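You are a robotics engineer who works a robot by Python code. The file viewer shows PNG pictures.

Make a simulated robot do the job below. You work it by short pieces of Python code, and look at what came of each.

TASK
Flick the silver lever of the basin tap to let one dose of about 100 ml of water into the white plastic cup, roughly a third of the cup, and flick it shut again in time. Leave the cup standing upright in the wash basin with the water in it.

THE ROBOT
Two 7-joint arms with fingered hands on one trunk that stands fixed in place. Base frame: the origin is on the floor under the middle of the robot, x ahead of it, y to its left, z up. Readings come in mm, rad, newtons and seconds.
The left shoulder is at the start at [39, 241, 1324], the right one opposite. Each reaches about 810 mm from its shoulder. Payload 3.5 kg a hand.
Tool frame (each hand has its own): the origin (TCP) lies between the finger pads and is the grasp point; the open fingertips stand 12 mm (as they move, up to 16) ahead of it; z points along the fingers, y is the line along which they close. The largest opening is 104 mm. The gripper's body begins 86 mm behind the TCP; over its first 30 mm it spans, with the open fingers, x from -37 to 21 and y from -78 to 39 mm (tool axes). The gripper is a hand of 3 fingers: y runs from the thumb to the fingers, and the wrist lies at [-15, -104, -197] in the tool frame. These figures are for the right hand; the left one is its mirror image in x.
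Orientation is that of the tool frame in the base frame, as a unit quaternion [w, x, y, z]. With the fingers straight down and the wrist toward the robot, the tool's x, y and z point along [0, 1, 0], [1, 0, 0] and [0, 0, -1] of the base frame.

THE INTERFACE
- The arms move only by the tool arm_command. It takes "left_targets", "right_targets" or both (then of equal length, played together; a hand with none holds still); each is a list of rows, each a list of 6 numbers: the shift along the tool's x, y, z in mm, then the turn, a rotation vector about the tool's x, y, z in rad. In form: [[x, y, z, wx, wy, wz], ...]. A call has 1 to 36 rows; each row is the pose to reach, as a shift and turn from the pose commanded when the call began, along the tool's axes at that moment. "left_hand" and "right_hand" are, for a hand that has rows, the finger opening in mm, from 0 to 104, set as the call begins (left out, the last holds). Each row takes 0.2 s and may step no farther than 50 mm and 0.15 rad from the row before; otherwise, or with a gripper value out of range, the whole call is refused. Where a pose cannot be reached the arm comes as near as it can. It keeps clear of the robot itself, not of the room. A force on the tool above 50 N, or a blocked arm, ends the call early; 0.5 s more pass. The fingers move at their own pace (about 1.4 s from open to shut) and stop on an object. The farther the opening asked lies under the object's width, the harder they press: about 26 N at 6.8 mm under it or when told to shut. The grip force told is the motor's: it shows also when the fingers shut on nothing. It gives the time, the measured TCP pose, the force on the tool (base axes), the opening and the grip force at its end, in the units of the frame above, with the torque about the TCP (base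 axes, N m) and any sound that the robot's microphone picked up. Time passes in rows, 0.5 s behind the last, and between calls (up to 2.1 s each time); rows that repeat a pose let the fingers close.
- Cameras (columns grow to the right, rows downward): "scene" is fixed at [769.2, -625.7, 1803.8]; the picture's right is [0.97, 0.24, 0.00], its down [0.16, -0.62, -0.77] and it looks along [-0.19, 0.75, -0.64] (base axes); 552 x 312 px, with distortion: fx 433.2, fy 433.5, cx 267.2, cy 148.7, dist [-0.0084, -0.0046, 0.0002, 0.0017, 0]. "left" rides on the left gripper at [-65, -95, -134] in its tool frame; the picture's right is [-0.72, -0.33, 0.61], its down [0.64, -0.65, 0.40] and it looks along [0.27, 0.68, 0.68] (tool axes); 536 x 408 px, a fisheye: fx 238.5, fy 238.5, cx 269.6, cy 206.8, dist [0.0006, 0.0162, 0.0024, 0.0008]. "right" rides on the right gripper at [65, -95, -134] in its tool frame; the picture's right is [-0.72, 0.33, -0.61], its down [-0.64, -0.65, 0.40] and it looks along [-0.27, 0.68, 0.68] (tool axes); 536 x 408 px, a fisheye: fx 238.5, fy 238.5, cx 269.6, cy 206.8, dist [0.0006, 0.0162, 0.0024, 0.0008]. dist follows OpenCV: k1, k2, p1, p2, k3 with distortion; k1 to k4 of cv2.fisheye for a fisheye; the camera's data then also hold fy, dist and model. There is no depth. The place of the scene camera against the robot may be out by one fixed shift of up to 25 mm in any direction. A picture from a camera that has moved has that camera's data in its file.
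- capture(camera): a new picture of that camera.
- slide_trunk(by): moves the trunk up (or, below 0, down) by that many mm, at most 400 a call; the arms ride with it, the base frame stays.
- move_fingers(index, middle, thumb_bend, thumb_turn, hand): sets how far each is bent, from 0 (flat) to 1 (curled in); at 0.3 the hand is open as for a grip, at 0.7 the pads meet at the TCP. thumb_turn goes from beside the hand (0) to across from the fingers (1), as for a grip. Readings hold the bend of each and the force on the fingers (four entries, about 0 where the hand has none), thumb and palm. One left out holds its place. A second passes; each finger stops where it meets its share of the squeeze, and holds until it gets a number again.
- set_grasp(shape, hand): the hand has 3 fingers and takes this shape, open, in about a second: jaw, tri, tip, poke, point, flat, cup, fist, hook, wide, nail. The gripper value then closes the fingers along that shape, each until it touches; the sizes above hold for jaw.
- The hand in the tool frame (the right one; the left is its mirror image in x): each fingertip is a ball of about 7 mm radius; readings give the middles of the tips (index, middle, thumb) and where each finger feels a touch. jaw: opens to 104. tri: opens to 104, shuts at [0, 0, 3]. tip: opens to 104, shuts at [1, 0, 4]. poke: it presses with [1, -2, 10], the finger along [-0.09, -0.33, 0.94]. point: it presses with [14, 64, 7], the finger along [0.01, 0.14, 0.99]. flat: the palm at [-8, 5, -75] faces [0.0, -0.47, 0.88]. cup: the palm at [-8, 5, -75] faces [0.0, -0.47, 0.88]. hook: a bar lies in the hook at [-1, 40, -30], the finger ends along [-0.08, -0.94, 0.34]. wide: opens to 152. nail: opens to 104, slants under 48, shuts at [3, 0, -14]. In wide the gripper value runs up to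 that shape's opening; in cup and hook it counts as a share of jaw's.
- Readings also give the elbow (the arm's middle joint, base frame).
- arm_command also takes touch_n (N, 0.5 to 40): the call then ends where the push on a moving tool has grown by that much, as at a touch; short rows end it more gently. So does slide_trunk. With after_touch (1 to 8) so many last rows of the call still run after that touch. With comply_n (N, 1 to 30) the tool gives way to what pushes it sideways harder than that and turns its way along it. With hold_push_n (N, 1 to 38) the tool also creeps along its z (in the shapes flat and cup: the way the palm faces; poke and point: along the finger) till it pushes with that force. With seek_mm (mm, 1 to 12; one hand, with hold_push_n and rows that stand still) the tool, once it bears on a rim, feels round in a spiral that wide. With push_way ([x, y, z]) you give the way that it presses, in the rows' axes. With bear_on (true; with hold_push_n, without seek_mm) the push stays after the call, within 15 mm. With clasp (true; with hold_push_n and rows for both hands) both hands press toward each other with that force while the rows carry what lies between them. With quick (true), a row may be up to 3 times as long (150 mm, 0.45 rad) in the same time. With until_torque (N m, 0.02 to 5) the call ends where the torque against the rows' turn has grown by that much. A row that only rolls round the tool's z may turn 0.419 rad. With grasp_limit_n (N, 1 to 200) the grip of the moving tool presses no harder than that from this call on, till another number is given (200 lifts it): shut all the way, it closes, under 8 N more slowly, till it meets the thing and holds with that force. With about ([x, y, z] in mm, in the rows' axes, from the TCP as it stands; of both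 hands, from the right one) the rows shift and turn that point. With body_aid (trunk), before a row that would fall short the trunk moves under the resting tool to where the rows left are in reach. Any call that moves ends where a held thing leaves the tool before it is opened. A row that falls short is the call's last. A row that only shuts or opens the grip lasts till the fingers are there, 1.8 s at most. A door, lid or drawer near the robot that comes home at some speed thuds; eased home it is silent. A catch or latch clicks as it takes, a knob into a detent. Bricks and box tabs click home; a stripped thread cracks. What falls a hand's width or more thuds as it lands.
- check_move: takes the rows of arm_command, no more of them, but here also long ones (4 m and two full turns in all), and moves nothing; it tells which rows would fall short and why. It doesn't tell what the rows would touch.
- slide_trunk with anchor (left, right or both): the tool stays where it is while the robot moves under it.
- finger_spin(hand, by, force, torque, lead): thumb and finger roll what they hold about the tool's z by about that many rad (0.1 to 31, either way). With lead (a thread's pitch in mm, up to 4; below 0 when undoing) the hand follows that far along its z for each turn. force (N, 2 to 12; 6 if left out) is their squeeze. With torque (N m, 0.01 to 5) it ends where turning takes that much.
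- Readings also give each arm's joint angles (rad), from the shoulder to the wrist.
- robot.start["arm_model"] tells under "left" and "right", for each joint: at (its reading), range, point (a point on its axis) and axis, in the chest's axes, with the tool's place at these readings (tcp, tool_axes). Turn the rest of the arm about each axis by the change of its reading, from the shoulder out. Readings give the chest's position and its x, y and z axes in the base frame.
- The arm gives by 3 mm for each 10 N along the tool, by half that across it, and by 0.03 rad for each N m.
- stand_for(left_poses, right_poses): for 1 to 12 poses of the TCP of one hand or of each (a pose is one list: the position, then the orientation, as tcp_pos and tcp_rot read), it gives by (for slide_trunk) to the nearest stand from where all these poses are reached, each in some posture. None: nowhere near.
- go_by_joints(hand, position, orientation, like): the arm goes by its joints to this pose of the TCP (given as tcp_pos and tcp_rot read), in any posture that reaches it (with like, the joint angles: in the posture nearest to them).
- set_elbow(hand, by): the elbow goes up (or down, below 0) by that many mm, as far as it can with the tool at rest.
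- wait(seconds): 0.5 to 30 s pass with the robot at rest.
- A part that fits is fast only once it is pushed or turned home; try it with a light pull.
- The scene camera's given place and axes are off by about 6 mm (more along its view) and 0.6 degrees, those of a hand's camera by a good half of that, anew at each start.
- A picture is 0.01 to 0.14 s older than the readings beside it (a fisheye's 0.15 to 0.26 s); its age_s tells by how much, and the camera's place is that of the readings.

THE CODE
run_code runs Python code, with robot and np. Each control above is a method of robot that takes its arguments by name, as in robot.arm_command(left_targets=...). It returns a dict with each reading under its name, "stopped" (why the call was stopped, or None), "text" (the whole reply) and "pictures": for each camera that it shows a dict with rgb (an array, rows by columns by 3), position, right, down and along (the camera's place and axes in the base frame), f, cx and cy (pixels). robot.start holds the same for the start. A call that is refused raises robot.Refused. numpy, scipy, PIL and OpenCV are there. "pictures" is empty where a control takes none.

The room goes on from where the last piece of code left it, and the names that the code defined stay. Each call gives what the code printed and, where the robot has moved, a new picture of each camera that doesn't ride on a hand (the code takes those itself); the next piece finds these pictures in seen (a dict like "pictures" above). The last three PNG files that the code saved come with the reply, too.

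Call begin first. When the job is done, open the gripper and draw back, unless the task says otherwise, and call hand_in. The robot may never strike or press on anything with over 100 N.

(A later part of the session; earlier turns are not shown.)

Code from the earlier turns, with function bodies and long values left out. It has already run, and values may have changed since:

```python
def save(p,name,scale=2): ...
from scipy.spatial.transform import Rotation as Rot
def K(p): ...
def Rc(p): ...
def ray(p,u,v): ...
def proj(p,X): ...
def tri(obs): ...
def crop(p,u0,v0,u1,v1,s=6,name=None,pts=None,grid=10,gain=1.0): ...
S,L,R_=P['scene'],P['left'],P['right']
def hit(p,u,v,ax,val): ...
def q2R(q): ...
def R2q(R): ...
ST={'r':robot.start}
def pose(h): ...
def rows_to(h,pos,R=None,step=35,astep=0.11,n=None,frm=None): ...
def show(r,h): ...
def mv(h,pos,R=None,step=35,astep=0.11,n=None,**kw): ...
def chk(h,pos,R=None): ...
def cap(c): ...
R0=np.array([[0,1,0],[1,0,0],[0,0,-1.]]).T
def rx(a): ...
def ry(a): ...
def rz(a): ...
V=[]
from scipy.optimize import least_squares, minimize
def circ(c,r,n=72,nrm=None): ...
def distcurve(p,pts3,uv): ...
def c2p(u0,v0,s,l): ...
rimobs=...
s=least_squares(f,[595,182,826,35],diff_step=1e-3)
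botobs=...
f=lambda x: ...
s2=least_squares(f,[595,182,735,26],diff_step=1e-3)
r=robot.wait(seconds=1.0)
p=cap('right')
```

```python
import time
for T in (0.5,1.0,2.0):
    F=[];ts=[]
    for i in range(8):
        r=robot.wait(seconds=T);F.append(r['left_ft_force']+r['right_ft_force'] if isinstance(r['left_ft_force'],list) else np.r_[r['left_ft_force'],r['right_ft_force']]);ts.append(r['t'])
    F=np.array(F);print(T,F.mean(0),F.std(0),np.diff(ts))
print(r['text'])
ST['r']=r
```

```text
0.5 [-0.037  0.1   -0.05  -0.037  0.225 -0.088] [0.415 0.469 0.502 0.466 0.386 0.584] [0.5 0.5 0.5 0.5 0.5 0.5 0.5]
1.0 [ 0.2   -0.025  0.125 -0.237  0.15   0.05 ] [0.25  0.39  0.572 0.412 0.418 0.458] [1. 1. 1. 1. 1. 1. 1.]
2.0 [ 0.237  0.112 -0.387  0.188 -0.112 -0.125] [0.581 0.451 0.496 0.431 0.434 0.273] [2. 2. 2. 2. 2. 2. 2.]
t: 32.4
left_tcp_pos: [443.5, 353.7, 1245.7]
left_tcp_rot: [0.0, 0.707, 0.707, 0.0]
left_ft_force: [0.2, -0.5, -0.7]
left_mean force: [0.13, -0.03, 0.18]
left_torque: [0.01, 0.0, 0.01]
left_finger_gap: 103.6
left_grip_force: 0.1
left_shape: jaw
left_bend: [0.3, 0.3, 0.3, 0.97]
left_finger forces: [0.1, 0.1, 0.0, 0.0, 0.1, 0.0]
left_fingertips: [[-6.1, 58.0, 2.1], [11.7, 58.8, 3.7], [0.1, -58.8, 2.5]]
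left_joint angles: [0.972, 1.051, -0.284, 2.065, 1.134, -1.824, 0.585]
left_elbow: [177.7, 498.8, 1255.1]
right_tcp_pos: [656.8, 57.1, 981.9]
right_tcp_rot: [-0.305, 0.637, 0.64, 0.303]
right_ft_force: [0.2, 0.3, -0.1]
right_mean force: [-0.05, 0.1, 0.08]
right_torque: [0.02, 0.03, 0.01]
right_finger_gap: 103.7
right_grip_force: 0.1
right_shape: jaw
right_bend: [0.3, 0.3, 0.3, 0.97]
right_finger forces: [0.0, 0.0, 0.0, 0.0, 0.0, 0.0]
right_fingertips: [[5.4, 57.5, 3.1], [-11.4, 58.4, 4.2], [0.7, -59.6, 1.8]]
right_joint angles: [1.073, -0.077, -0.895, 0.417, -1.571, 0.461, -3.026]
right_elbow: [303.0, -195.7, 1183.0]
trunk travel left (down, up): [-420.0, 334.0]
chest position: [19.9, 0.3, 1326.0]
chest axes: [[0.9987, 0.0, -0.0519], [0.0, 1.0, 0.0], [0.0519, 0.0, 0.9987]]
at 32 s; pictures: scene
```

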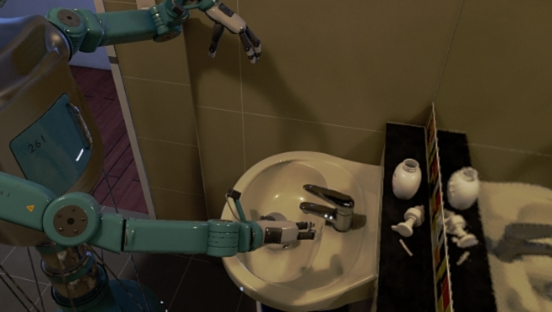

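```python
for T,n in ((0.5,10),(1.0,8),(3.0,6)):
    F=[];t0=time.time()
    for i in range(n):
        r=robot.wait(seconds=T);F.append(np.r_[r['left_mean force'],r['right_mean force']])
    F=np.array(F);print(T,F.mean(0),F.std(0),r['t'],(time.time()-t0)/n)
ST['r']=r
def Rzy(z,y):
    z=np.array(z,float);z/=np.linalg.norm(z);y=np.array(y,float);y-=z*(y@z);y/=np.linalg.norm(y)
    return np.array([np.cross(y,z),y,z]).T
def dirv(az,el): 
    a,e=np.radians([az,el]);return np.array([np.cos(a)*np.cos(e),np.sin(a)*np.cos(e),np.sin(e)])
def PZ(p,R): return list(map(float,p))+list(map(float,R2q(R)))
for az in (0,-20,-37):
  for el in (-40,-55):
    R=Rzy(dirv(az,el),dirv(az+90,0))
    print(az,el,robot.stand_for(left_poses=[PZ([598,183,805],R),PZ([670,192,850],R)])['text'])
for az in (20,40,60):
  for el in (-10,-35):
    R=Rzy(dirv(az,el),[0,0,1])
    print('R up',az,el,robot.stand_for(right_poses=[PZ([680,192,978],R),PZ([680,192,1010],R)])['text'])
    R=Rzy(dirv(az,el+30),[0,0,-1])
    print('R dn',az,el+30,robot.stand_for(right_poses=[PZ([680,192,978],R),PZ([680,192,1010],R)])['text'])
```

```text
0.5 [ 0.017 -0.005 -0.005  0.041 -0.022 -0.118] [0.215 0.203 0.274 0.214 0.203 0.223] 37.5 0.6739965677261353
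1.0 [ 0.156  0.03  -0.094 -0.005  0.    -0.054] [0.131 0.136 0.072 0.17  0.102 0.131] 45.5 1.479721873998642
3.0 [ 0.047  0.053 -0.093  0.075  0.035 -0.018] [0.151 0.058 0.138 0.091 0.059 0.068] 63.5 3.835900823275248
0 -40 by: -200.0
0 -55 by: -300.0
-20 -40 by: -200.0
-20 -55 by: -200.0
-37 -40 by: -200.0
-37 -55 by: -200.0
R up 20 -10 by: -400.0
R dn 20 20 by: -400.0
R up 20 -35 by: -400.0
R dn 20 -5 by: -300.0
R up 40 -10 by: -400.0
R dn 40 20 by: -400.0
R up 40 -35 by: -400.0
R dn 40 -5 by: -400.0
R up 60 -10 by: -400.0
R dn 60 20 by: -400.0
R up 60 -35 by: -400.0
R dn 60 -5 by: -400.0
at 64 s; pictures: scene
```

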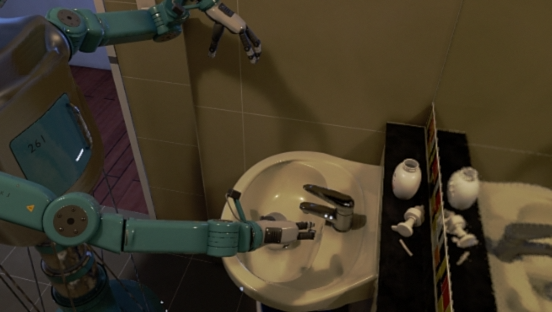

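```python
AM=robot.start['arm_model']
def chest(r=None):
    r=r or ST['r']; return np.array(r['chest position'],float),np.array(r['chest axes'],float).T
def fk(h,q,ch=None):
    m=AM[h];cp,cR=ch or chest()
    R=np.eye(3);t=np.zeros(3);pts=[]
    for i in range(7):
        a=np.array(m['axis'][i]);a=a/np.linalg.norm(a);p=np.array(m['point'][i])
        pts.append(R@p+t)
        Ri=Rot.from_rotvec(a*(q[i]-m['at'][i])).as_matrix()
        t=t+R@(p-Ri@p);R=R@Ri
    return cp+cR@(R@np.array(m['tcp'])+t),cR@R@np.array(m['tool_axes']).T,np.array([cp+cR@p for p in pts])
print(fk('right',ST['r']['right_joint angles']),pose('right'))
def go(h,pos,R=None,step=35,astep=0.11,n=None,**kw):
    rows=rows_to(h,pos,R,step,astep,n)
    c=robot.check_move(**{h+'_targets':rows})
    if 'every row is in reach' not in c['text']:
        print('NOT MOVED:',c['text']);return None
    r=robot.arm_command(**{h+'_targets':rows},**kw); show(r,h); return r
go('right',[500,-60,1200],rx(10)@R0)
if pose('right')[0][2]>1190:
    r=robot.slide_trunk(by=-150);print(r['text']);ST['r']=r
```

```text
(array([657.431,  56.175, 981.106]), array([[ 0.   ,  1.   , -0.007],
       [ 0.631,  0.005,  0.776],
       [ 0.776, -0.004, -0.631]]), array([[  39.874, -173.2  , 1324.962],
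       [  39.874, -240.2  , 1324.962],
       [ 116.833, -233.237, 1277.828],
       [ 304.188, -194.636, 1184.095],
       [ 386.06 , -179.825, 1141.18 ],
       [ 554.263, -106.848, 1094.316],
       [ 587.107,  -72.658, 1066.422]])) (array([656.8,  57.1, 981.9]), array([[-0.003,  1.   , -0.004],
       [ 0.63 ,  0.005,  0.776],
       [ 0.776, -0.001, -0.63 ]]))
t 65.9 stop None pos [499.6, -60.2, 1199.1] rot [-0.061, 0.706, 0.703, 0.063] F [0.1, -0.3, 1.1] gap 103.7 grip 0.0 elbow [313.8, -363.6, 1301.8]
t: 68.4
left_tcp_pos: [442.4, 355.1, 1096.5]
left_tcp_rot: [0.0, 0.707, 0.707, 0.002]
left_ft_force: [0.6, -0.3, 0.5]
left_torque: [0.0, 0.01, 0.01]
left_finger_gap: 103.6
left_grip_force: 0.0
left_shape: jaw
left_bend: [0.3, 0.3, 0.3, 0.97]
left_finger forces: [0.1, 0.0, 0.0, 0.0, 0.0, 0.0]
left_fingertips: [[-6.1, 58.0, 2.1], [11.7, 58.8, 3.7], [0.1, -58.8, 2.5]]
left_joint angles: [0.995, 1.18, -0.209, 2.19, 1.25, -1.789, 0.663]
left_elbow: [185.8, 518.7, 1115.6]
right_tcp_pos: [498.4, -61.4, 1050.3]
right_tcp_rot: [-0.061, 0.705, 0.704, 0.063]
right_ft_force: [-0.2, 0.4, -0.2]
right_torque: [0.01, -0.01, 0.0]
right_finger_gap: 103.7
right_grip_force: 0.0
right_shape: jaw
right_bend: [0.3, 0.3, 0.3, 0.97]
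right_finger forces: [0.0, 0.0, 0.0, 0.0, 0.1, 0.0]
right_fingertips: [[5.4, 57.5, 3.1], [-11.4, 58.4, 4.2], [0.7, -59.6, 1.8]]
right_joint angles: [1.679, 0.553, -1.274, 2.046, -2.112, 1.595, -1.676]
right_elbow: [345.2, -377.2, 1168.5]
trunk travel left (down, up): [-270.0, 484.0]
chest position: [54.1, 0.9, 1174.2]
chest axes: [[0.9882, 0.0, -0.1531], [0.0, 1.0, -0.0001], [0.1531, 0.0001, 0.9882]]
at 68 s; pictures: scene
```

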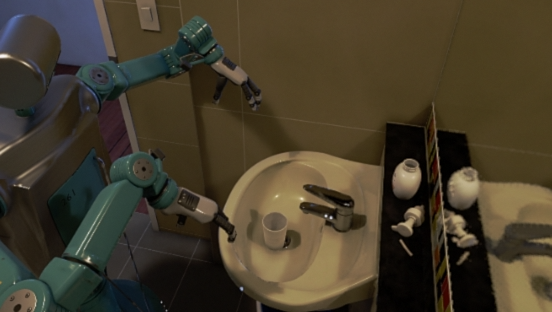

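```python
def look(*cs,w=0.8):
    ST['r']=robot.wait(seconds=w)
    o=[cap(c) for c in cs]
    return o if len(o)>1 else o[0]
l1,r1,s1=look('left','right','scene')
save(l1,'a.png');save(r1,'b.png');crop(s1,60,0,460,260,3,'c.png',grid=20,gain=1.6)
```

```text
at 69 s; pictures: scene, a.png, b.png, c.png
```

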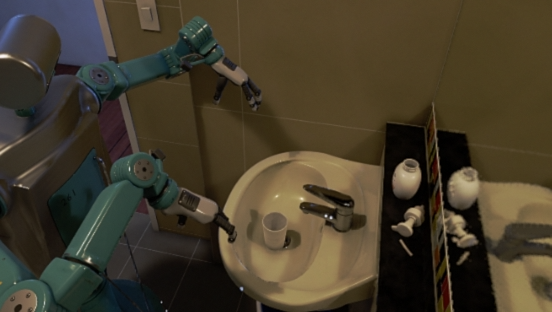

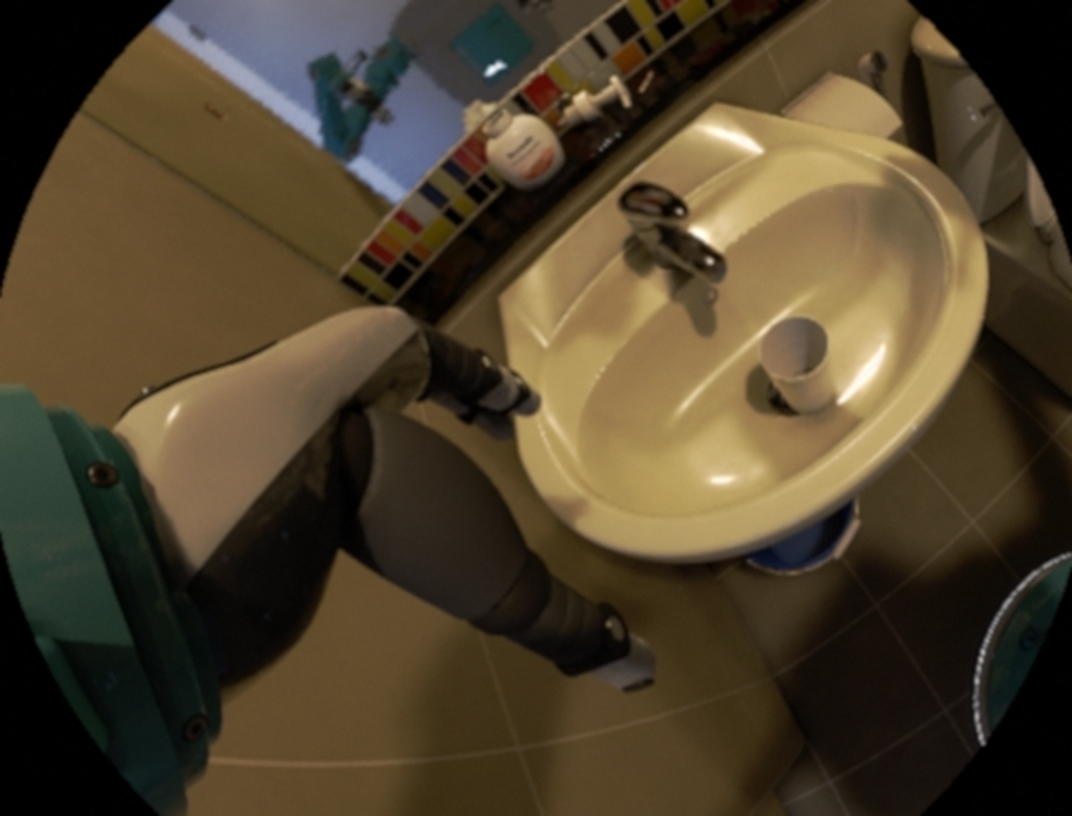

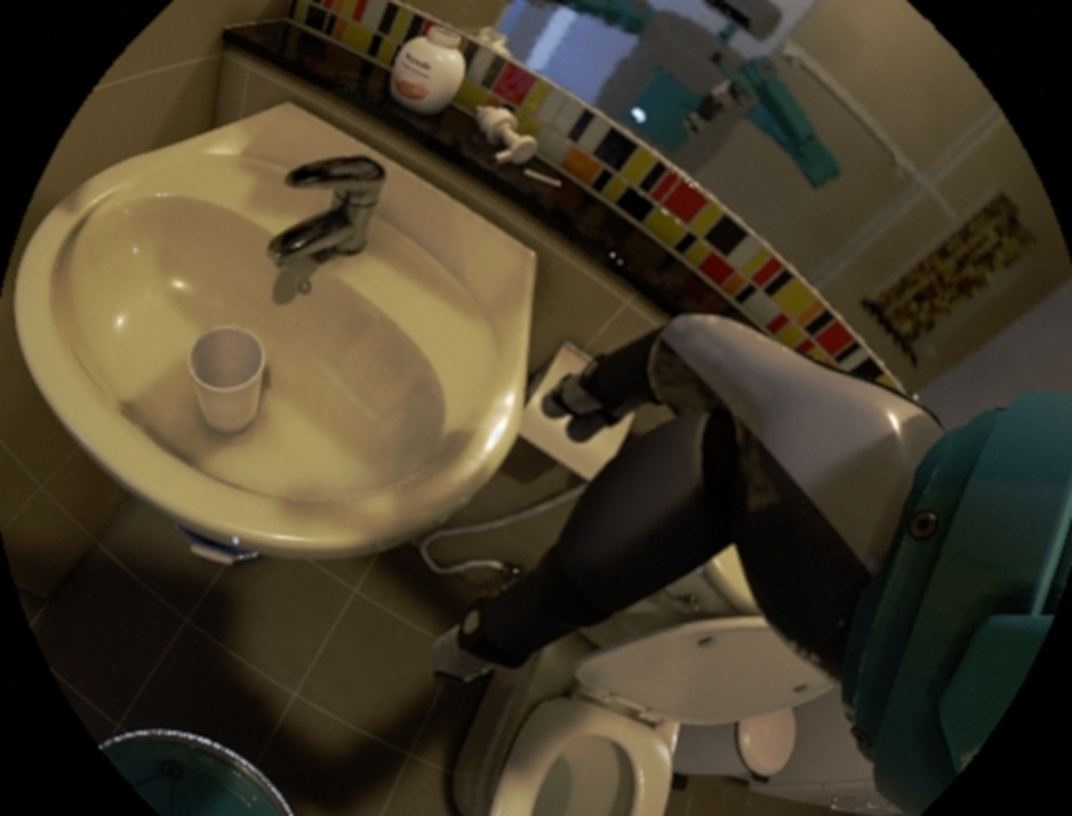

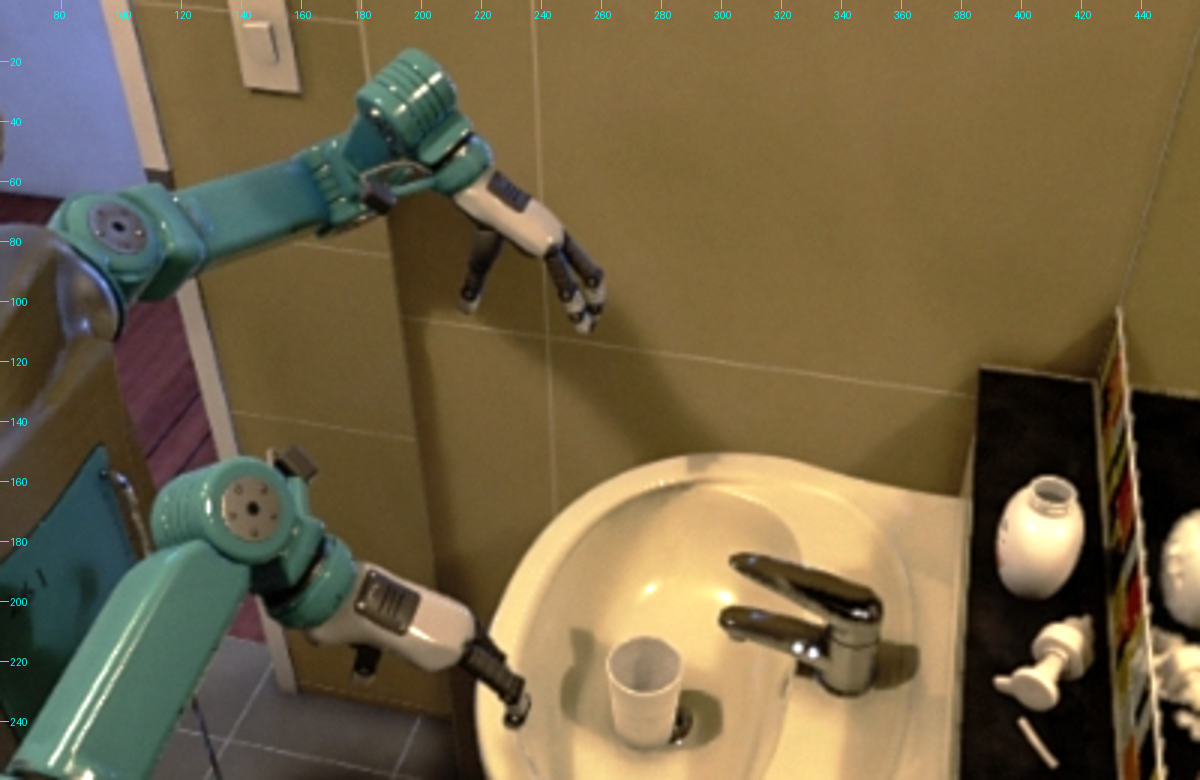

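```python
print('tile cross',tri([(L,307,363.5),(l1,259,373.5)]))
print('floor',hit(l1,386,339,2,0),hit(l1,403,372,2,0),hit(l1,357,287,2,0),hit(l1,388,396,2,0))
print('floor R',hit(r1,24,299,2,0),hit(r1,64,249,2,0))
print('shelf corner',tri([(r1,111.5,15),(s1,386,122)]), 'tile corner',tri([(r1,144,3),(s1,432.5,102),(l1,169.5,138)]))
for y in (500,520,540): print(y,hit(s1,242,112,1,y),hit(s1,193,105,1,y),hit(s1,181,20,1,y))
print(fk('left',ST['r']['left_joint angles'])[2])
```

```text
tile cross (array([394.953, 546.426, 931.086]), [array([0. , 0.2]), array([-0.1, -0.2])])
floor [394.096 545.701   0.   ] [206.37  552.056   0.   ] [711.862 539.312   0.   ] [132.996 669.695   0.   ]
floor R [216.817 552.961   0.   ] [534.35  553.552   0.   ]
shelf corner (array([867.44 , 542.721, 977.077]), [array([-1.9, -3.6]), array([0.5, 3.6])]) tile corner (array([ 988.254,  544.478, 1044.619]), [array([  3.2, -16.8]), array([-1.4, 11.2]), array([4.3, 6.5])])
500 [399.922 500.    978.989] [226.324 500.    978.395] [ 223.258  500.    1279.167]
520 [393.361 520.    964.334] [216.679 520.    963.73 ] [ 213.558  520.    1269.846]
540 [386.8  540.   949.68] [207.034 540.    949.066] [ 203.859  540.    1260.525]
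[[  74.064  174.3   1171.034]
 [  74.064  241.3   1171.034]
 [  99.796  324.947 1147.894]
 [ 182.868  517.656 1111.184]
 [ 245.863  484.402 1171.877]
 [ 337.339  370.661 1292.478]
 [ 370.475  370.737 1248.557]]
at 69 s; pictures: none, as the robot has not moved
```

```python
go('left',[442,325,1096],step=15)
go('left',[450,265,1096],step=20)
r=robot.set_elbow(hand='left',by=-60);show(r,'left');print(r['left_joint angles'])
```

```text
t 70.0 stop stopped in row 2 (left hand): the arm was blocked; the commanded pose is now the measured one pos [439.8, 338.7, 1096.6] rot [0.0, 0.706, 0.708, 0.003] F [-0.7, -1.6, -0.1] gap 103.6 grip 0.0 elbow [186.7, 516.3, 1119.7]
t 70.8 stop stopped in row 2 (left hand): the arm was blocked (forearm on something outside); the commanded pose is now the measured one pos [441.5, 336.7, 1096.3] rot [0.0, 0.706, 0.708, 0.003] F [-0.8, -0.4, -0.4] gap 103.6 grip 0.0 elbow [189.6, 516.9, 1116.8]
t 71.6 stop stopped (left hand): the arm was blocked (forearm on something outside); the commanded pose is now the measured one pos [441.4, 336.8, 1096.1] rot [-0.001, 0.707, 0.707, 0.002] F [0.9, 0.2, -0.1] gap 103.6 grip 0.1 elbow [191.9, 515.3, 1117.3]
[1.07, 1.169, -0.3, 2.22, 1.251, -1.794, 0.726]
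at 72 s; pictures: scene
```

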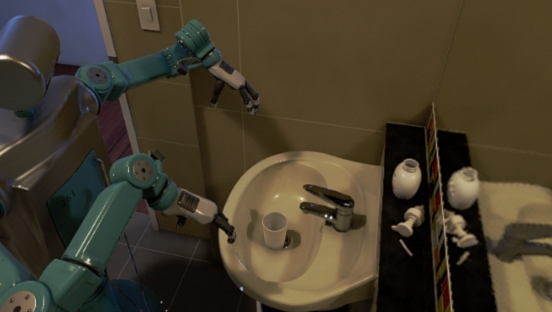

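```python
print(ST['r']['text'])
q=np.array(ST['r']['left_joint angles'])
for d in ([0]*7,[-.1,0,0,0,0,0,0],[0,-.1,0,0,0,0,0],[0,0,.1,0,0,0,0],[-.15,-.12,0,0,0,0,0],[-.3,-.3,0,0,0,0,0]):
    p,R,pts=fk('left',q+d);print(d,'tcp',p,'elbow',pts[3],'fore',pts[4],'wrist',pts[5])
```

```text
t: 71.6
left_tcp_pos: [441.4, 336.8, 1096.1]
left_tcp_rot: [-0.001, 0.707, 0.707, 0.002]
left_ft_force: [0.9, 0.2, -0.1]
left_torque: [0.01, 0.0, -0.01]
left_finger_gap: 103.6
left_grip_force: 0.1
left_shape: jaw
left_bend: [0.3, 0.3, 0.3, 0.97]
left_finger forces: [0.0, 0.0, 0.0, 0.0, 0.0, 0.1]
left_fingertips: [[-6.1, 58.0, 2.1], [11.7, 58.8, 3.7], [0.1, -58.8, 2.5]]
left_joint angles: [1.07, 1.169, -0.3, 2.22, 1.251, -1.794, 0.726]
left_elbow: [191.9, 515.3, 1117.3]
left hand out of reach, approached as far as the arm can: row 1
right_tcp_pos: [498.1, -61.5, 1049.6]
right_tcp_rot: [-0.062, 0.705, 0.704, 0.063]
right_ft_force: [0.1, 0.7, -0.1]
right_torque: [0.06, 0.01, 0.0]
right_finger_gap: 103.7
right_grip_force: 0.1
right_shape: jaw
right_bend: [0.3, 0.3, 0.3, 0.97]
right_finger forces: [0.1, 0.0, 0.1, 0.0, 0.0, 0.1]
right_fingertips: [[5.4, 57.5, 3.1], [-11.4, 58.4, 4.2], [0.7, -59.6, 1.8]]
right_joint angles: [1.681, 0.553, -1.274, 2.044, -2.11, 1.597, -1.676]
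right_elbow: [347.5, -376.1, 1168.5]
the left forearm leant on something, up to 31 N
trunk travel left (down, up): [-268.0, 486.0]
chest position: [54.6, -2.3, 1174.7]
chest axes: [[0.9882, 0.0003, -0.1531], [0.0, 1.0, 0.0018], [0.1531, -0.0018, 0.9882]]
stops so far: 3
stopped (left hand): the arm was blocked (forearm on something outside); the commanded pose is now the measured one
[0, 0, 0, 0, 0, 0, 0] tcp [ 441.302  336.339 1096.74 ] elbow [ 190.874  512.572 1117.827] fore [ 251.713  473.738 1177.391] wrist [ 336.464  350.773 1293.775]
[-0.1, 0, 0, 0, 0, 0, 0] tcp [ 431.931  336.405 1060.484] elbow [ 184.827  512.593 1106.469] fore [ 251.316  473.77  1159.661] wrist [ 347.284  350.822 1267.002]
[0, -0.1, 0, 0, 0, 0, 0] tcp [ 447.727  302.207 1091.748] elbow [ 212.097  498.678 1101.515] fore [ 269.822  458.838 1163.467] wrist [ 344.865  336.847 1287.303]
[0, 0, 0.1, 0, 0, 0, 0] tcp [ 444.423  343.196 1127.552] elbow [ 189.272  513.66  1119.961] fore [ 245.2    478.156 1186.059] wrist [ 321.552  360.883 1313.596]
[-0.15, -0.12, 0, 0, 0, 0, 0] tcp [ 432.352  295.393 1035.974] elbow [ 203.526  495.618 1077.995] fore [ 269.319  455.642 1131.198] wrist [ 360.372  334.016 1244.179]
[-0.3, -0.3, 0, 0, 0, 0, 0] tcp [410.635 232.562 980.142] elbow [ 213.093  463.33  1024.194] fore [ 281.914  422.711 1072.888] wrist [ 376.469  306.34  1188.497]
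at 72 s; pictures: none, as the robot has not moved
```

```python
def gj(h,qt):
    p,R,pts=fk(h,qt)
    r=robot.go_by_joints(hand=h,position=list(map(float,p)),orientation=list(map(float,R2q(R))),like=list(map(float,qt)))
    show(r,h);print(' q',r[h+'_joint angles'],'chest',r['chest position'],[l for l in r['text'].split('\n') if 'leant' in l or 'stop' in l or 'reach' in l]);return r
qt=q+[-.2,-.09,0,0,0,0,0];print(fk('left',qt)[2][3])
r=gj('left',qt)
```

```text
[ 193.527  500.233 1077.54 ]
t 72.5 stop stopped (left hand): the arm was blocked (forearm on something outside); the commanded pose is now the measured one pos [439.4, 328.8, 1077.0] rot [-0.014, 0.713, 0.701, -0.019] F [0.3, -0.4, 0.3] gap 103.6 grip 0.1 elbow [192.6, 511.8, 1110.0]
 q [1.037, 1.155, -0.321, 2.224, 1.251, -1.787, 0.735] chest [54.8, -1.8, 1175.0] ['the left forearm leant on something, up to 26 N', 'stops so far: 4', 'stopped (left hand): the arm was blocked (forearm on something outside); the commanded pose is now the measured one']
at 73 s; pictures: scene
```

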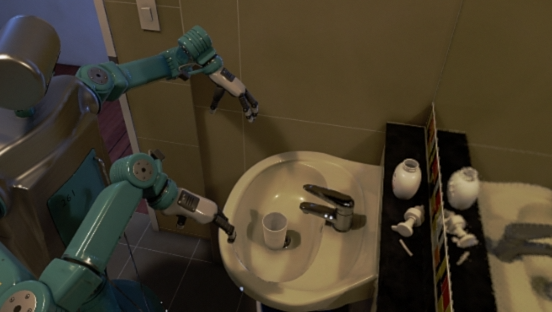

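```python
r=robot.wait(seconds=0.5);ST['r']=r
print([l for l in r['text'].split('\n') if 'leant' in l or 'chest' in l or 'elbow' in l])
q=np.array(r['left_joint angles'])
qt=q+[-.25,0.02,0,0,0,0,0];print(fk('left',q)[2][3],fk('left',qt)[2][3],fk('left',qt)[0])
r=gj('left',qt)
```

```text
['left_elbow: [192.6, 511.8, 1110.0]', 'right_elbow: [343.3, -374.8, 1169.5]', 'the left forearm leant on something, up to 13 N', 'chest position: [54.9, -1.8, 1175.0]', 'chest axes: [[0.9882, 0.0002, -0.1532], [0.0, 1.0, 0.0013], [0.1532, -0.0013, 0.9882]]']
[ 192.425  511.029 1110.895] [ 170.269  513.607 1088.099] [403.158 335.567 991.759]
t 74.2 stop None pos [402.0, 335.7, 991.8] rot [-0.108, 0.7, 0.698, -0.102] F [0.2, -0.2, -0.3] gap 103.6 grip 0.0 elbow [170.5, 513.1, 1090.4]
 q [0.801, 1.176, -0.335, 2.227, 1.257, -1.791, 0.742] chest [55.8, 0.6, 1174.3] ['the left forearm leant on something, up to 19 N', 'stops so far: 4']
at 74 s; pictures: scene
```

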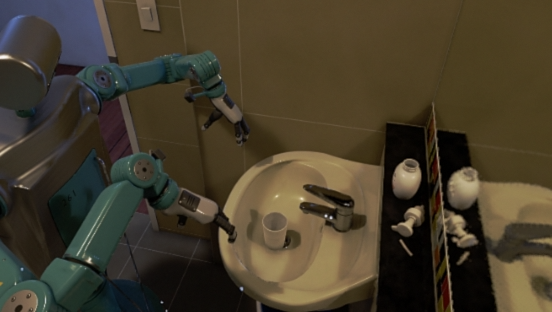

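```python
r=robot.wait(seconds=0.5);ST['r']=r
print([l for l in r['text'].split('\n') if 'leant' in l or 'chest' in l or 'elbow' in l])
def lim(h): return np.array(AM[h]['range']).T
def ik(h,pos,R,q0,elbow=None,ch=None,we=0.02,marg=0.08):
    lo,hi=lim(h);lo=lo+marg;hi=hi-marg
    q0=np.clip(np.array(q0,float),lo+1e-3,hi-1e-3)
    def f(q):
        p,Rr,pts=fk(h,q,ch)
        e=[p-pos,300*Rot.from_matrix(R.T@Rr).as_rotvec()]
        e.append(we*(pts[3]-elbow) if elbow is not None else 0.5*(q-q0))
        return np.concatenate(e)
    s=least_squares(f,q0,bounds=(lo,hi))
    return s.x,np.linalg.norm(s.fun[:6])
def wall_d(p):
    x,y=p[0],p[1]
    d1=547-y if x>200 else np.hypot(200-x,max(547-y,0))
    return min(d1,670-y,865-x if p[2]<990 else 980-x)
def basin_d(p):
    dx,dy=p[0]-700,p[1]-195
    if dx>0: dx=0
    rr=np.hypot(dx/255,dy/280);dh=max(0,(rr-1))*np.hypot(dx,dy)/max(rr,1e-6)
    return np.hypot(dh,max(0,p[2]-865))
def clear(h,q,ch=None):
    p,R,pts=fk(h,q,ch)
    arm=np.r_[np.linspace(pts[1],pts[3],6),np.linspace(pts[3],pts[5],6),[pts[6]]]
    sx=1 if h=='right' else -1
    hand=np.array([p+R@[sx*a,b,c] for a,b,c in [(0,60,5),(0,-60,5),(0,30,-70),(0,-40,-120),(65,-95,-134)]])
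    return dict(armwall=round(min(map(wall_d,arm))),armbasin=round(min(map(basin_d,arm))),handwall=round(min(map(wall_d,hand))),handbasin=round(min(map(basin_d,hand))))
def pathinfo(h,q0,q1,n=8,ch=None):
    for s in np.linspace(0,1,n+1):
        qq=np.array(q0)*(1-s)+np.array(q1)*s;p,R,pts=fk(h,qq,ch)
        print('%.2f'%s,'tcp',p.round(),'elb',pts[3].round(),'wr',pts[5].round(),clear(h,qq,ch))
q=np.array(r['left_joint angles'])
pathinfo('left',q,q+[-.45,-.42,0.45,0,0,0,0])
```

```text
['left_elbow: [170.5, 513.1, 1090.4]', 'right_elbow: [348.8, -373.9, 1166.1]', 'chest position: [56.0, 0.7, 1174.3]', 'chest axes: [[0.988, 0.0, -0.1545], [0.0, 1.0, 0.0], [0.1545, 0.0, 0.988]]']
0.00 tcp [403. 336. 992.] elb [ 173.  516. 1088.] wr [ 362.  350. 1211.] {'armwall': 41, 'armbasin': 310, 'handwall': 211, 'handbasin': 106}
0.12 tcp [404. 322. 986.] elb [ 175.  510. 1072.] wr [ 363.  349. 1204.] {'armwall': 45, 'armbasin': 302, 'handwall': 218, 'handbasin': 99}
0.25 tcp [403. 309. 979.] elb [ 176.  503. 1056.] wr [ 364.  349. 1196.] {'armwall': 50, 'armbasin': 294, 'handwall': 224, 'handbasin': 92}
0.38 tcp [401. 297. 973.] elb [ 176.  495. 1040.] wr [ 364.  350. 1187.] {'armwall': 57, 'armbasin': 286, 'handwall': 229, 'handbasin': 85}
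0.50 tcp [399. 287. 967.] elb [ 173.  488. 1024.] wr [ 364.  352. 1178.] {'armwall': 65, 'armbasin': 278, 'handwall': 232, 'handbasin': 79}
0.62 tcp [397. 277. 961.] elb [ 169.  479. 1008.] wr [ 362.  355. 1168.] {'armwall': 75, 'armbasin': 269, 'handwall': 234, 'handbasin': 73}
0.75 tcp [394. 269. 955.] elb [163. 470. 993.] wr [ 361.  359. 1157.] {'armwall': 85, 'armbasin': 261, 'handwall': 234, 'handbasin': 67}
0.88 tcp [390. 263. 949.] elb [156. 461. 978.] wr [ 358.  364. 1146.] {'armwall': 97, 'armbasin': 253, 'handwall': 233, 'handbasin': 60}
1.00 tcp [386. 258. 943.] elb [147. 451. 964.] wr [ 354.  369. 1134.] {'armwall': 110, 'armbasin': 245, 'handwall': 232, 'handbasin': 54}
at 75 s; pictures: scene
```

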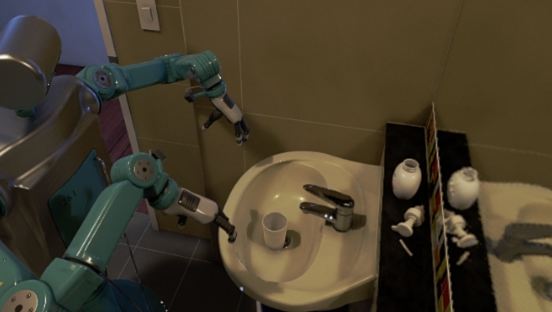

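```python
qt=q+[-.45,-.42,0.45,0,0,0.45,0]
pathinfo('left',q,qt,4)
if all(clear('left',q+(qt-q)*s)['handbasin']>80 for s in np.linspace(0,1,9)):
    r=gj('left',qt)
```

```text
0.00 tcp [403. 336. 992.] elb [ 173.  516. 1088.] wr [ 362.  350. 1211.] {'armwall': 41, 'armbasin': 310, 'handwall': 211, 'handbasin': 106}
0.25 tcp [420. 293. 987.] elb [ 176.  503. 1056.] wr [ 364.  349. 1196.] {'armwall': 50, 'armbasin': 294, 'handwall': 231, 'handbasin': 104}
0.50 tcp [433. 257. 988.] elb [ 173.  488. 1024.] wr [ 364.  352. 1178.] {'armwall': 65, 'armbasin': 280, 'handwall': 244, 'handbasin': 111}
0.75 tcp [444. 231. 994.] elb [163. 470. 993.] wr [ 361.  359. 1157.] {'armwall': 85, 'armbasin': 266, 'handwall': 249, 'handbasin': 122}
1.00 tcp [ 455.  220. 1002.] elb [147. 451. 964.] wr [ 354.  369. 1134.] {'armwall': 110, 'armbasin': 252, 'handwall': 244, 'handbasin': 135}
t 76.2 stop None pos [454.3, 219.9, 1002.4] rot [0.26, 0.68, 0.637, -0.251] F [-1.0, -0.5, -0.7] gap 103.9 grip 0.1 elbow [131.5, 491.1, 1016.2]
 q [0.335, 0.995, -0.01, 2.222, 1.34, -1.093, 0.808] chest [54.8, 0.4, 1174.4] ['stops so far: 4']
at 76 s; pictures: scene
```

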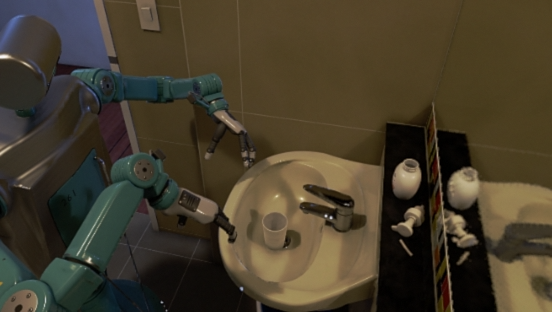

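```python
def flags(r): return [l for l in r['text'].split('\n') if any(k in l for k in('leant','stopped','reach','sound','heard','touch','slip'))]
r=robot.set_elbow(hand='left',by=-80);show(r,'left');print(r['left_joint angles'],flags(r))
l2=look('left');save(l2,'a.png');print(l2['position'],ST['r']['left_elbow'])
```

```text
t 77.5 stop None pos [454.3, 220.2, 1002.3] rot [0.26, 0.68, 0.637, -0.251] F [-0.6, 0.7, 0.1] gap 103.9 grip 0.0 elbow [156.8, 416.6, 939.6]
[0.382, 0.602, 0.187, 2.222, 1.197, -1.496, 0.677] []
[ 357.5  267.5 1140.4] [156.8, 416.6, 939.6]
at 78 s; pictures: scene, a.png
```

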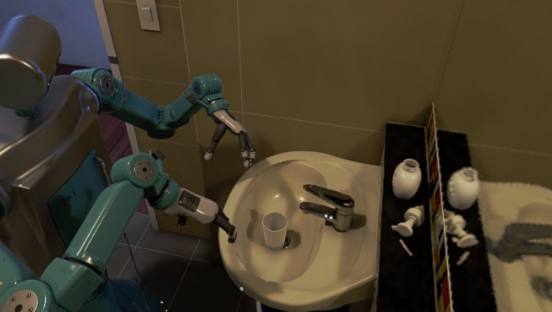

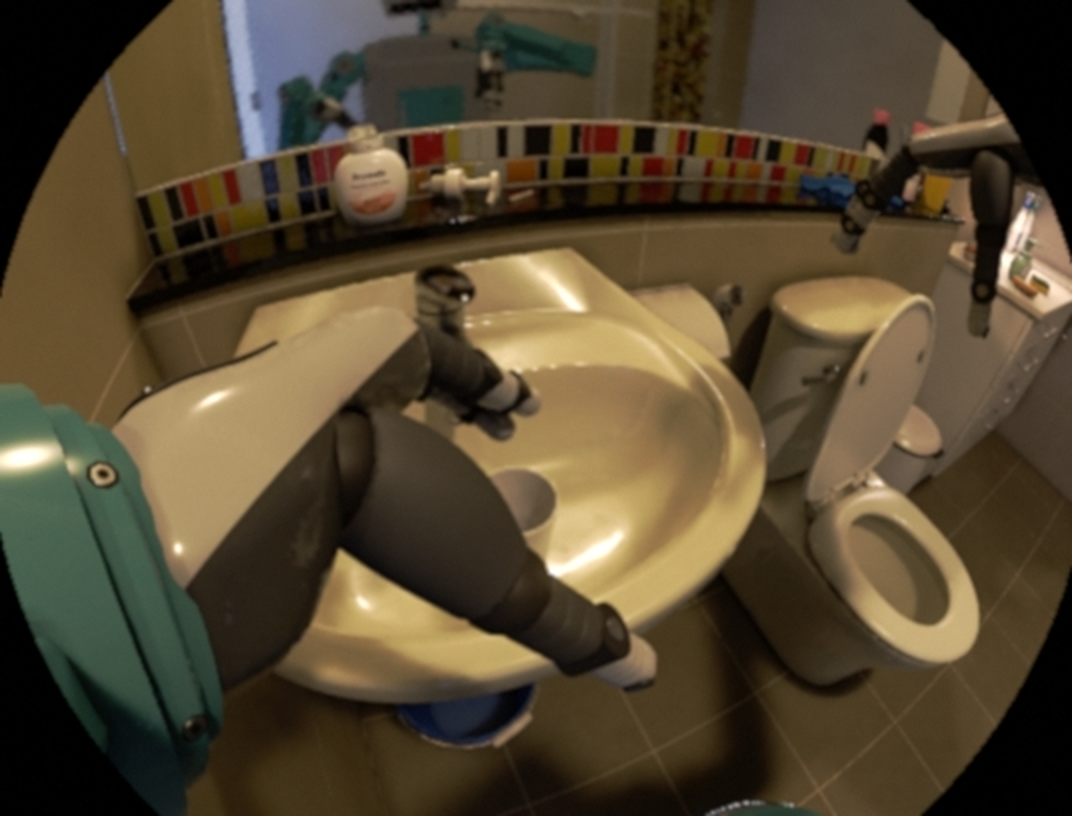

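```python
def h2(l,s=2): return [((x+.5)/s-.5,(y+.5)/s-.5) for x,y in l]
ob=[(l2,h2([(765,460),(755,520),(720,570),(660,620),(500,688),(400,702),(320,695)])),
(l1,h2([(988,265),(975,335),(930,410),(860,490),(760,548),(670,561),(590,540),(535,485)])),
(r1,h2([(16,300),(30,370),(80,445),(170,520),(260,552),(340,555),(420,535),(490,475),(40,220)])),
(S,h2([(657,710),(680,605),(740,512),(830,463),(910,453)],3))]
t=np.linspace(0,2*np.pi,1500)
def ell(x): return np.c_[x[0]+x[2]*np.cos(t),x[1]+x[3]*np.sin(t),x[4]+x[5]*x[2]*np.cos(t)]
s=least_squares(lambda x:np.concatenate([distcurve(p,ell(x),uv) for p,uv in ob]),[680,195,230,270,850,0.01],diff_step=1e-3,x_scale=[1,1,1,1,1,.01]);print(s.x,s.fun.round(1))
crop(l1,300,80,430,215,7,'a.png',gain=1.3);crop(r1,85,70,205,225,6,'b.png',gain=1.4);crop(V[2],135,290,255,400,8,'c.png',gain=1.6)
```

```text
[618.637 202.067 178.682 271.485 868.71    0.133] [2.4 0.9 0.8 0.1 0.4 2.6 4.2 0.6 0.7 3.3 0.1 1.9 0.3 2.7 0.4 3.4 3.5 4.1 0.7 0.2 0.6 0.4 2.2 2.8 2.1 3.6 5.8 3.4 2.1]
at 78 s; pictures: a.png, b.png, c.png
```

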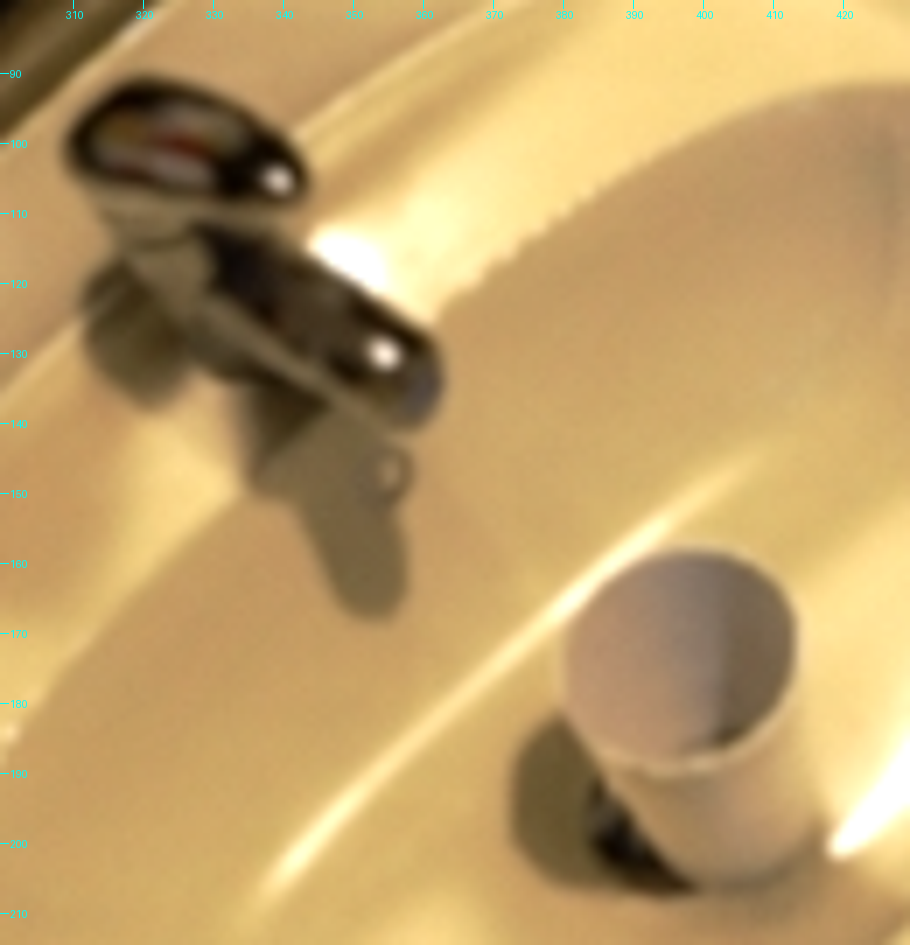

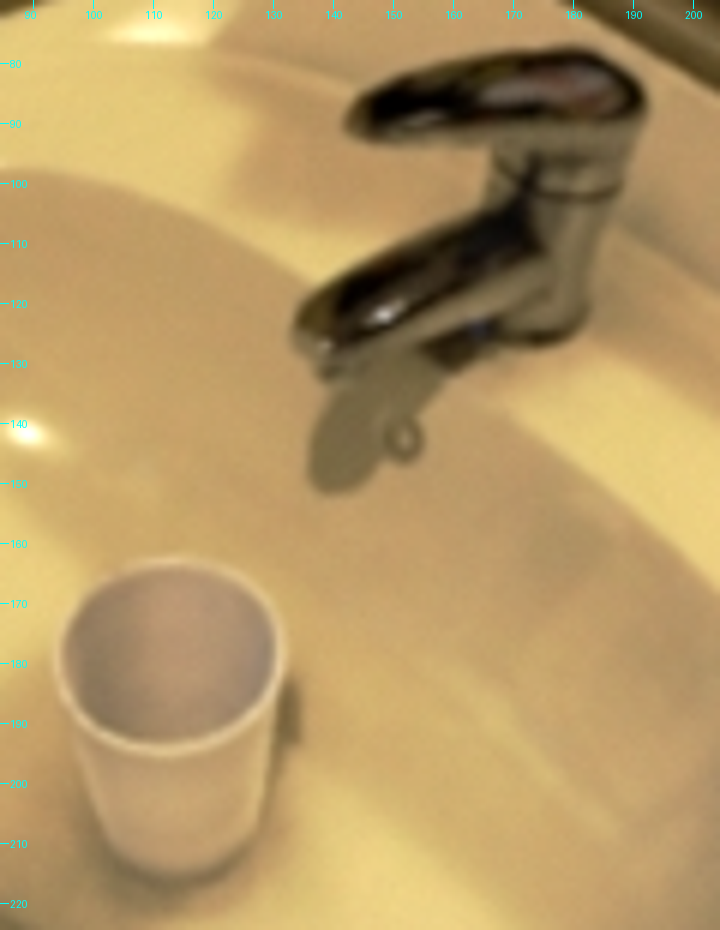

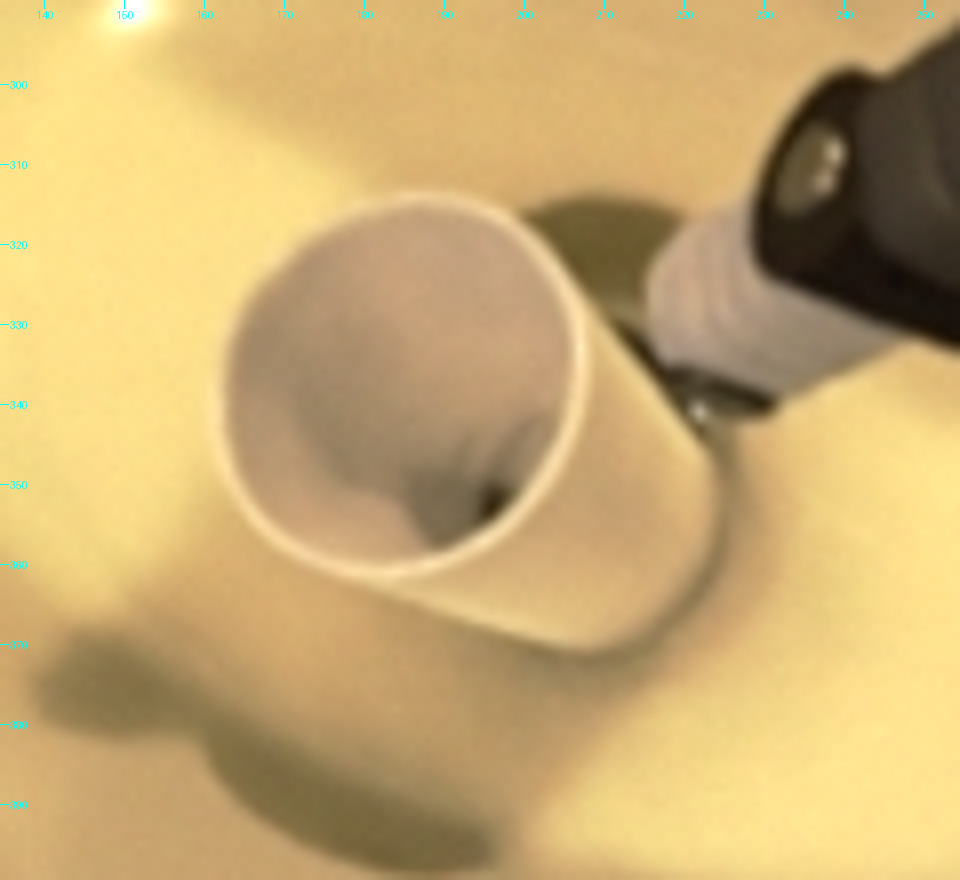

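```python
for p in (L,l1,l2): p['cam']='left'
for p in (R_,r1,V[2]): p['cam']='right'
S['cam']='scene'
CAL={'left':np.zeros(6),'right':np.zeros(6),'scene':np.zeros(6)}
def cor(p,c=None):
    c=CAL[p['cam']] if c is None else c
    R=Rc(p);R2=R@Rot.from_rotvec(np.radians(c[3:])).as_matrix()
    o=dict(p);o['position']=p['position']+R@c[:3];o['right'],o['down'],o['along']=R2.T;return o
PT={'overflow':[(R_,121.5,135),(V[2],219.3,266.7),(l1,355,147),(r1,151.5,142.3)],
'bl':[(L,284,176.5),(R_,126,42.5),(V[2],163.5,165),(l1,249.5,149),(r1,144,51),(l2,128,153.5),(S,381.5,166)],
'br':[(L,377,92),(R_,229,130),(l1,358,51),(r1,268,127),(l2,285,124),(S,376,275)],
'lever':[(S,302.7,186.5),(L,369.5,156),(R_,114,93.5),(V[2],150,224),(l1,342.5,107.5),(r1,142,90.5)],
'spout':[(S,299.2,205.5),(L,381.5,175),(R_,105.5,122.5),(V[2],174.5,265),(l1,361,138),(r1,134.5,127)]}
CI={'rim':[(V[2],c2p(135,290,8,[(425,195),(582,350),(385,573),(217,400),(268,268),(535,238),(518,513),(265,528)])),
(R_,c2p(55,65,7,[(200,616),(315,715),(190,828),(79,725)])),
(L,c2p(325,120,8,[(675,573),(778,680),(660,788),(553,685)])),
(l1,c2p(300,80,7,[(690,545),(800,640),(675,765),(560,665)])),
(r1,c2p(85,70,6,[(172,561),(282,650),(165,750),(59,660)])),
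(S,c2p(245,170,8,[(240,339),(340,410),(238,491),(141,415)]))],
'bot':[(V[2],c2p(135,290,8,[(722,500),(695,590),(625,647),(570,652)])),
(R_,c2p(55,65,7,[(195,945),(260,920),(140,925)])),
(L,c2p(325,120,8,[(700,865),(760,835)])),
(l1,c2p(300,80,7,[(735,880),(790,855),(690,875)])),
(r1,c2p(85,70,6,[(175,876),(235,855),(122,857)])),
(S,c2p(245,170,8,[(235,632),(285,617),(180,610)]))]}
def circres(p,c,r,uv):
    out=[]
    for u,v in uv:
        o,d=ray(p,u,v);k=(c[2]-o[2])/d[2];X=o+d*k;e=X[:2]-c[:2]
        Y=np.r_[c[:2]+e/np.linalg.norm(e)*r,c[2]];T=np.r_[-e[1],e[0],0]/np.linalg.norm(e)
        a,b=proj(p,[Y,Y+T]);tt=(b-a)/np.linalg.norm(b-a);w=np.array([u,v])-a
        out.append(tt[0]*w[1]-tt[1]*w[0])
    return np.array(out)
def bundle():
    pn=list(PT);cn=list(CI)
    x0=np.r_[CAL['left'],CAL['right'],CAL['scene'],np.concatenate([tri(PT[k])[0] for k in pn]),[596,183,826,35],[596,183,735,27]]
    def f(x,det=False):
        C={'left':x[:6],'right':x[6:12],'scene':x[12:18]};e=[];i=18;D={}
        e+= [x[:6]/[2,2,2,.3,.3,.3],x[6:12]/[2,2,2,.3,.3,.3],x[12:18]/[15,15,15,.5,.5,.5]]
        for k in pn:
            rr=np.concatenate([proj(cor(p,C[p['cam']]),x[i:i+3])[0]-[u,v] for p,u,v in PT[k]]);e.append(rr/(1.2 if k in('lever','spout') else .6));D[k]=(x[i:i+3],rr.round(1));i+=3
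        for k in cn:
            rr=np.concatenate([circres(cor(p,C[p['cam']]),x[i:i+3],x[i+3],uv) for p,uv in CI[k]]);e.append(rr/.5);D[k]=(x[i:i+4],rr.round(1));i+=4
        return (C,D) if det else np.concatenate(e)
    s=least_squares(f,x0,loss='soft_l1');C,D=f(s.x,True)
    for k in C: CAL[k]=C[k];print(k,C[k])
    for k in D: print(k,*D[k])
    return D
D=bundle()
s=least_squares(lambda x:np.concatenate([distcurve(cor(p),ell(x),uv) for p,uv in ob[:3]]),[680,195,230,270,850,0.01],diff_step=1e-3,x_scale=[1,1,1,1,1,.01]);print(s.x,s.fun.round(1))
```

```text
left [-0.528 -0.018  3.836 -0.061 -0.011  0.029]
right [ 0.211  1.702 -0.945  0.171 -0.003  0.204]
scene [ 0.615 10.244 13.432 -0.14   0.45   0.314]
overflow [730.021 198.905 811.678] [ 0.1 -0.7 -0.1 -0.4  0.6  0.2 -0.1  0.6]
bl [876.683 394.087 914.83 ] [-1.3 -0.2 -0.4 -1.2  0.3  0.3  0.1 -0.7 -0.7 -0.1  0.6  0.4  0.1  0.2]
br [878.145   7.311 913.774] [ 0.3 -0.5  0.7  0.2 -0.2  0.6 -0.4 -0.4 -0.   0.1 -0.2  0.1]
lever [667.81  195.404 974.088] [-0.5 -0.4  1.1  1.  -0.  -0.5  0.1 -0.8  0.   0.5  0.6  0.5]
spout [662.225 196.228 900.947] [-0.3 -1.1 -0.5  1.1  0.  -0.   0.7  2.2 -1.  -2.   0.1 -0.3]
rim [596.961 184.646 825.714  35.711] [ 0.1 -0.1 -0.  -0.2  0.2  0.2  0.1 -0.1 -0.2  0.   0.3  0.2  0.1  0.3 -0.   0.2 -0.2 -0.1  0.  -0.4  0.2 -0.1 -0.2 -0.1  0.   0.  -0.1  0.1]
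bot [597.118 185.027 740.062  30.655] [ 0.1  0.1  0.4 -0.1  0.1 -0.1  0.3 -0.2 -0.1  0.1  0.1  0.1 -0.4 -0.4 -0.2  0.3 -0.2  0.1]
[623.596 202.755 178.827 275.284 861.476   0.175] [1.  1.9 1.2 0.3 0.8 1.3 2.8 1.  0.6 3.5 0.5 1.4 0.6 2.8 0.2 0.5 0.1 1.8 0.6 0.6 0.8 1.1 1.  0.6]
at 78 s; pictures: none, as the robot has not moved
```

```python
def chguess(h):
    a=np.radians(2.97+5.88*h/150);return np.array([19.9+34.6*h/150,0.4,1326-h*1.01]),ry(np.degrees(a))
RLg=Rzy(dirv(-45,-50),dirv(45,0))
rng=np.random.default_rng(0)
def ikall(h,pos,R,ch,n=25,elbow=None):
    lo,hi=lim(h);out=[]
    for i in range(n):
        qq,e=ik(h,np.array(pos,float),R,rng.uniform(lo,hi),elbow=elbow,ch=ch)
        if e<1.5 and not any(np.abs(qq-o).max()<.3 for o in out): out.append(qq)
    return out
for H in (250,330):
    ch=chguess(H);print('H',H)
    for pos in ([597,185,805],[666,196,838]):
        qq,e=ik('left',np.array(pos),RLg,ST['r']['left_joint angles'],elbow=np.array([280,400,900]),ch=ch);print('L',qq,round(e,1),fk('left',qq,ch)[2][[3,5]].round().tolist(),clear('left',qq,ch))
    for az,el in ((65,5),(55,0)):
        for qq in ikall('right',[688,196,972],Rzy(dirv(az,el),[0,0,-1]),ch,12,np.array([400,-250,950])): print('R',az,el,qq,fk('right',qq,ch)[2][[3,5]].round().tolist())
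print(ST['r']['right_joint angles'])
```

```text
H 250
L [ 0.892  0.739 -0.893  2.045  0.199 -1.362  2.019] 0.0 [[259.0, 427.0, 893.0], [425.0, 209.0, 946.0]] {'armwall': 120, 'armbasin': 48, 'handwall': 223, 'handbasin': 0}
L [ 0.999  0.609 -0.767  1.791  0.291 -1.31   1.804] 0.0 [[293.0, 397.0, 899.0], [494.0, 220.0, 979.0]] {'armwall': 150, 'armbasin': 81, 'handwall': 154, 'handbasin': 0}
R 65 5 [ 1.533 -0.149 -1.003  0.838 -1.844  0.851 -0.392] [[386.0, -171.0, 1008.0], [587.0, 16.0, 1059.0]]
R 65 5 [ 1.533 -0.15  -1.003  0.837  1.298 -0.851  2.749] [[386.0, -171.0, 1008.0], [587.0, 16.0, 1059.0]]
R 55 0 [ 2.131 -0.218 -2.255  0.922  2.516 -0.322  2.922] [[376.0, -153.0, 1148.0], [563.0, 43.0, 1076.0]]
R 55 0 [ 1.545 -0.177 -1.023  0.925 -2.131  0.937 -0.016] [[384.0, -163.0, 1011.0], [562.0, 43.0, 1076.0]]
H 330
L [ 1.25   0.849 -1.022  2.202  0.435 -1.526  2.125] 0.0 [[304.0, 451.0, 877.0], [425.0, 209.0, 946.0]] {'armwall': 96, 'armbasin': 48, 'handwall': 223, 'handbasin': 0}
L [ 1.332  0.737 -0.925  1.922  0.511 -1.454  1.926] 0.0 [[331.0, 427.0, 884.0], [494.0, 220.0, 979.0]] {'armwall': 120, 'armbasin': 81, 'handwall': 154, 'handbasin': 0}
R 65 5 [ 1.778 -0.087 -1.117  0.952 -1.728  0.899 -0.203] [[414.0, -188.0, 979.0], [587.0, 16.0, 1059.0]]
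R 65 5 [ 1.73  -0.114 -1.011  0.951  1.316 -0.956  2.922] [[412.0, -182.0, 967.0], [588.0, 16.0, 1059.0]]
R 65 5 [ 1.965 -0.038 -1.503  0.949  1.817 -0.69   2.922] [[413.0, -200.0, 1024.0], [588.0, 16.0, 1059.0]]
R 55 0 [ 1.802 -0.134 -1.11   0.999 -1.977  1.012  0.117] [[411.0, -174.0, 986.0], [562.0, 43.0, 1076.0]]
R 55 0 [ 2.4   -0.207 -2.268  0.997  2.675 -0.401  2.922] [[373.0, -157.0, 1124.0], [563.0, 43.0, 1076.0]]
[1.679, 0.553, -1.276, 2.044, -2.112, 1.595, -1.676]
at 78 s; pictures: none, as the robot has not moved
```

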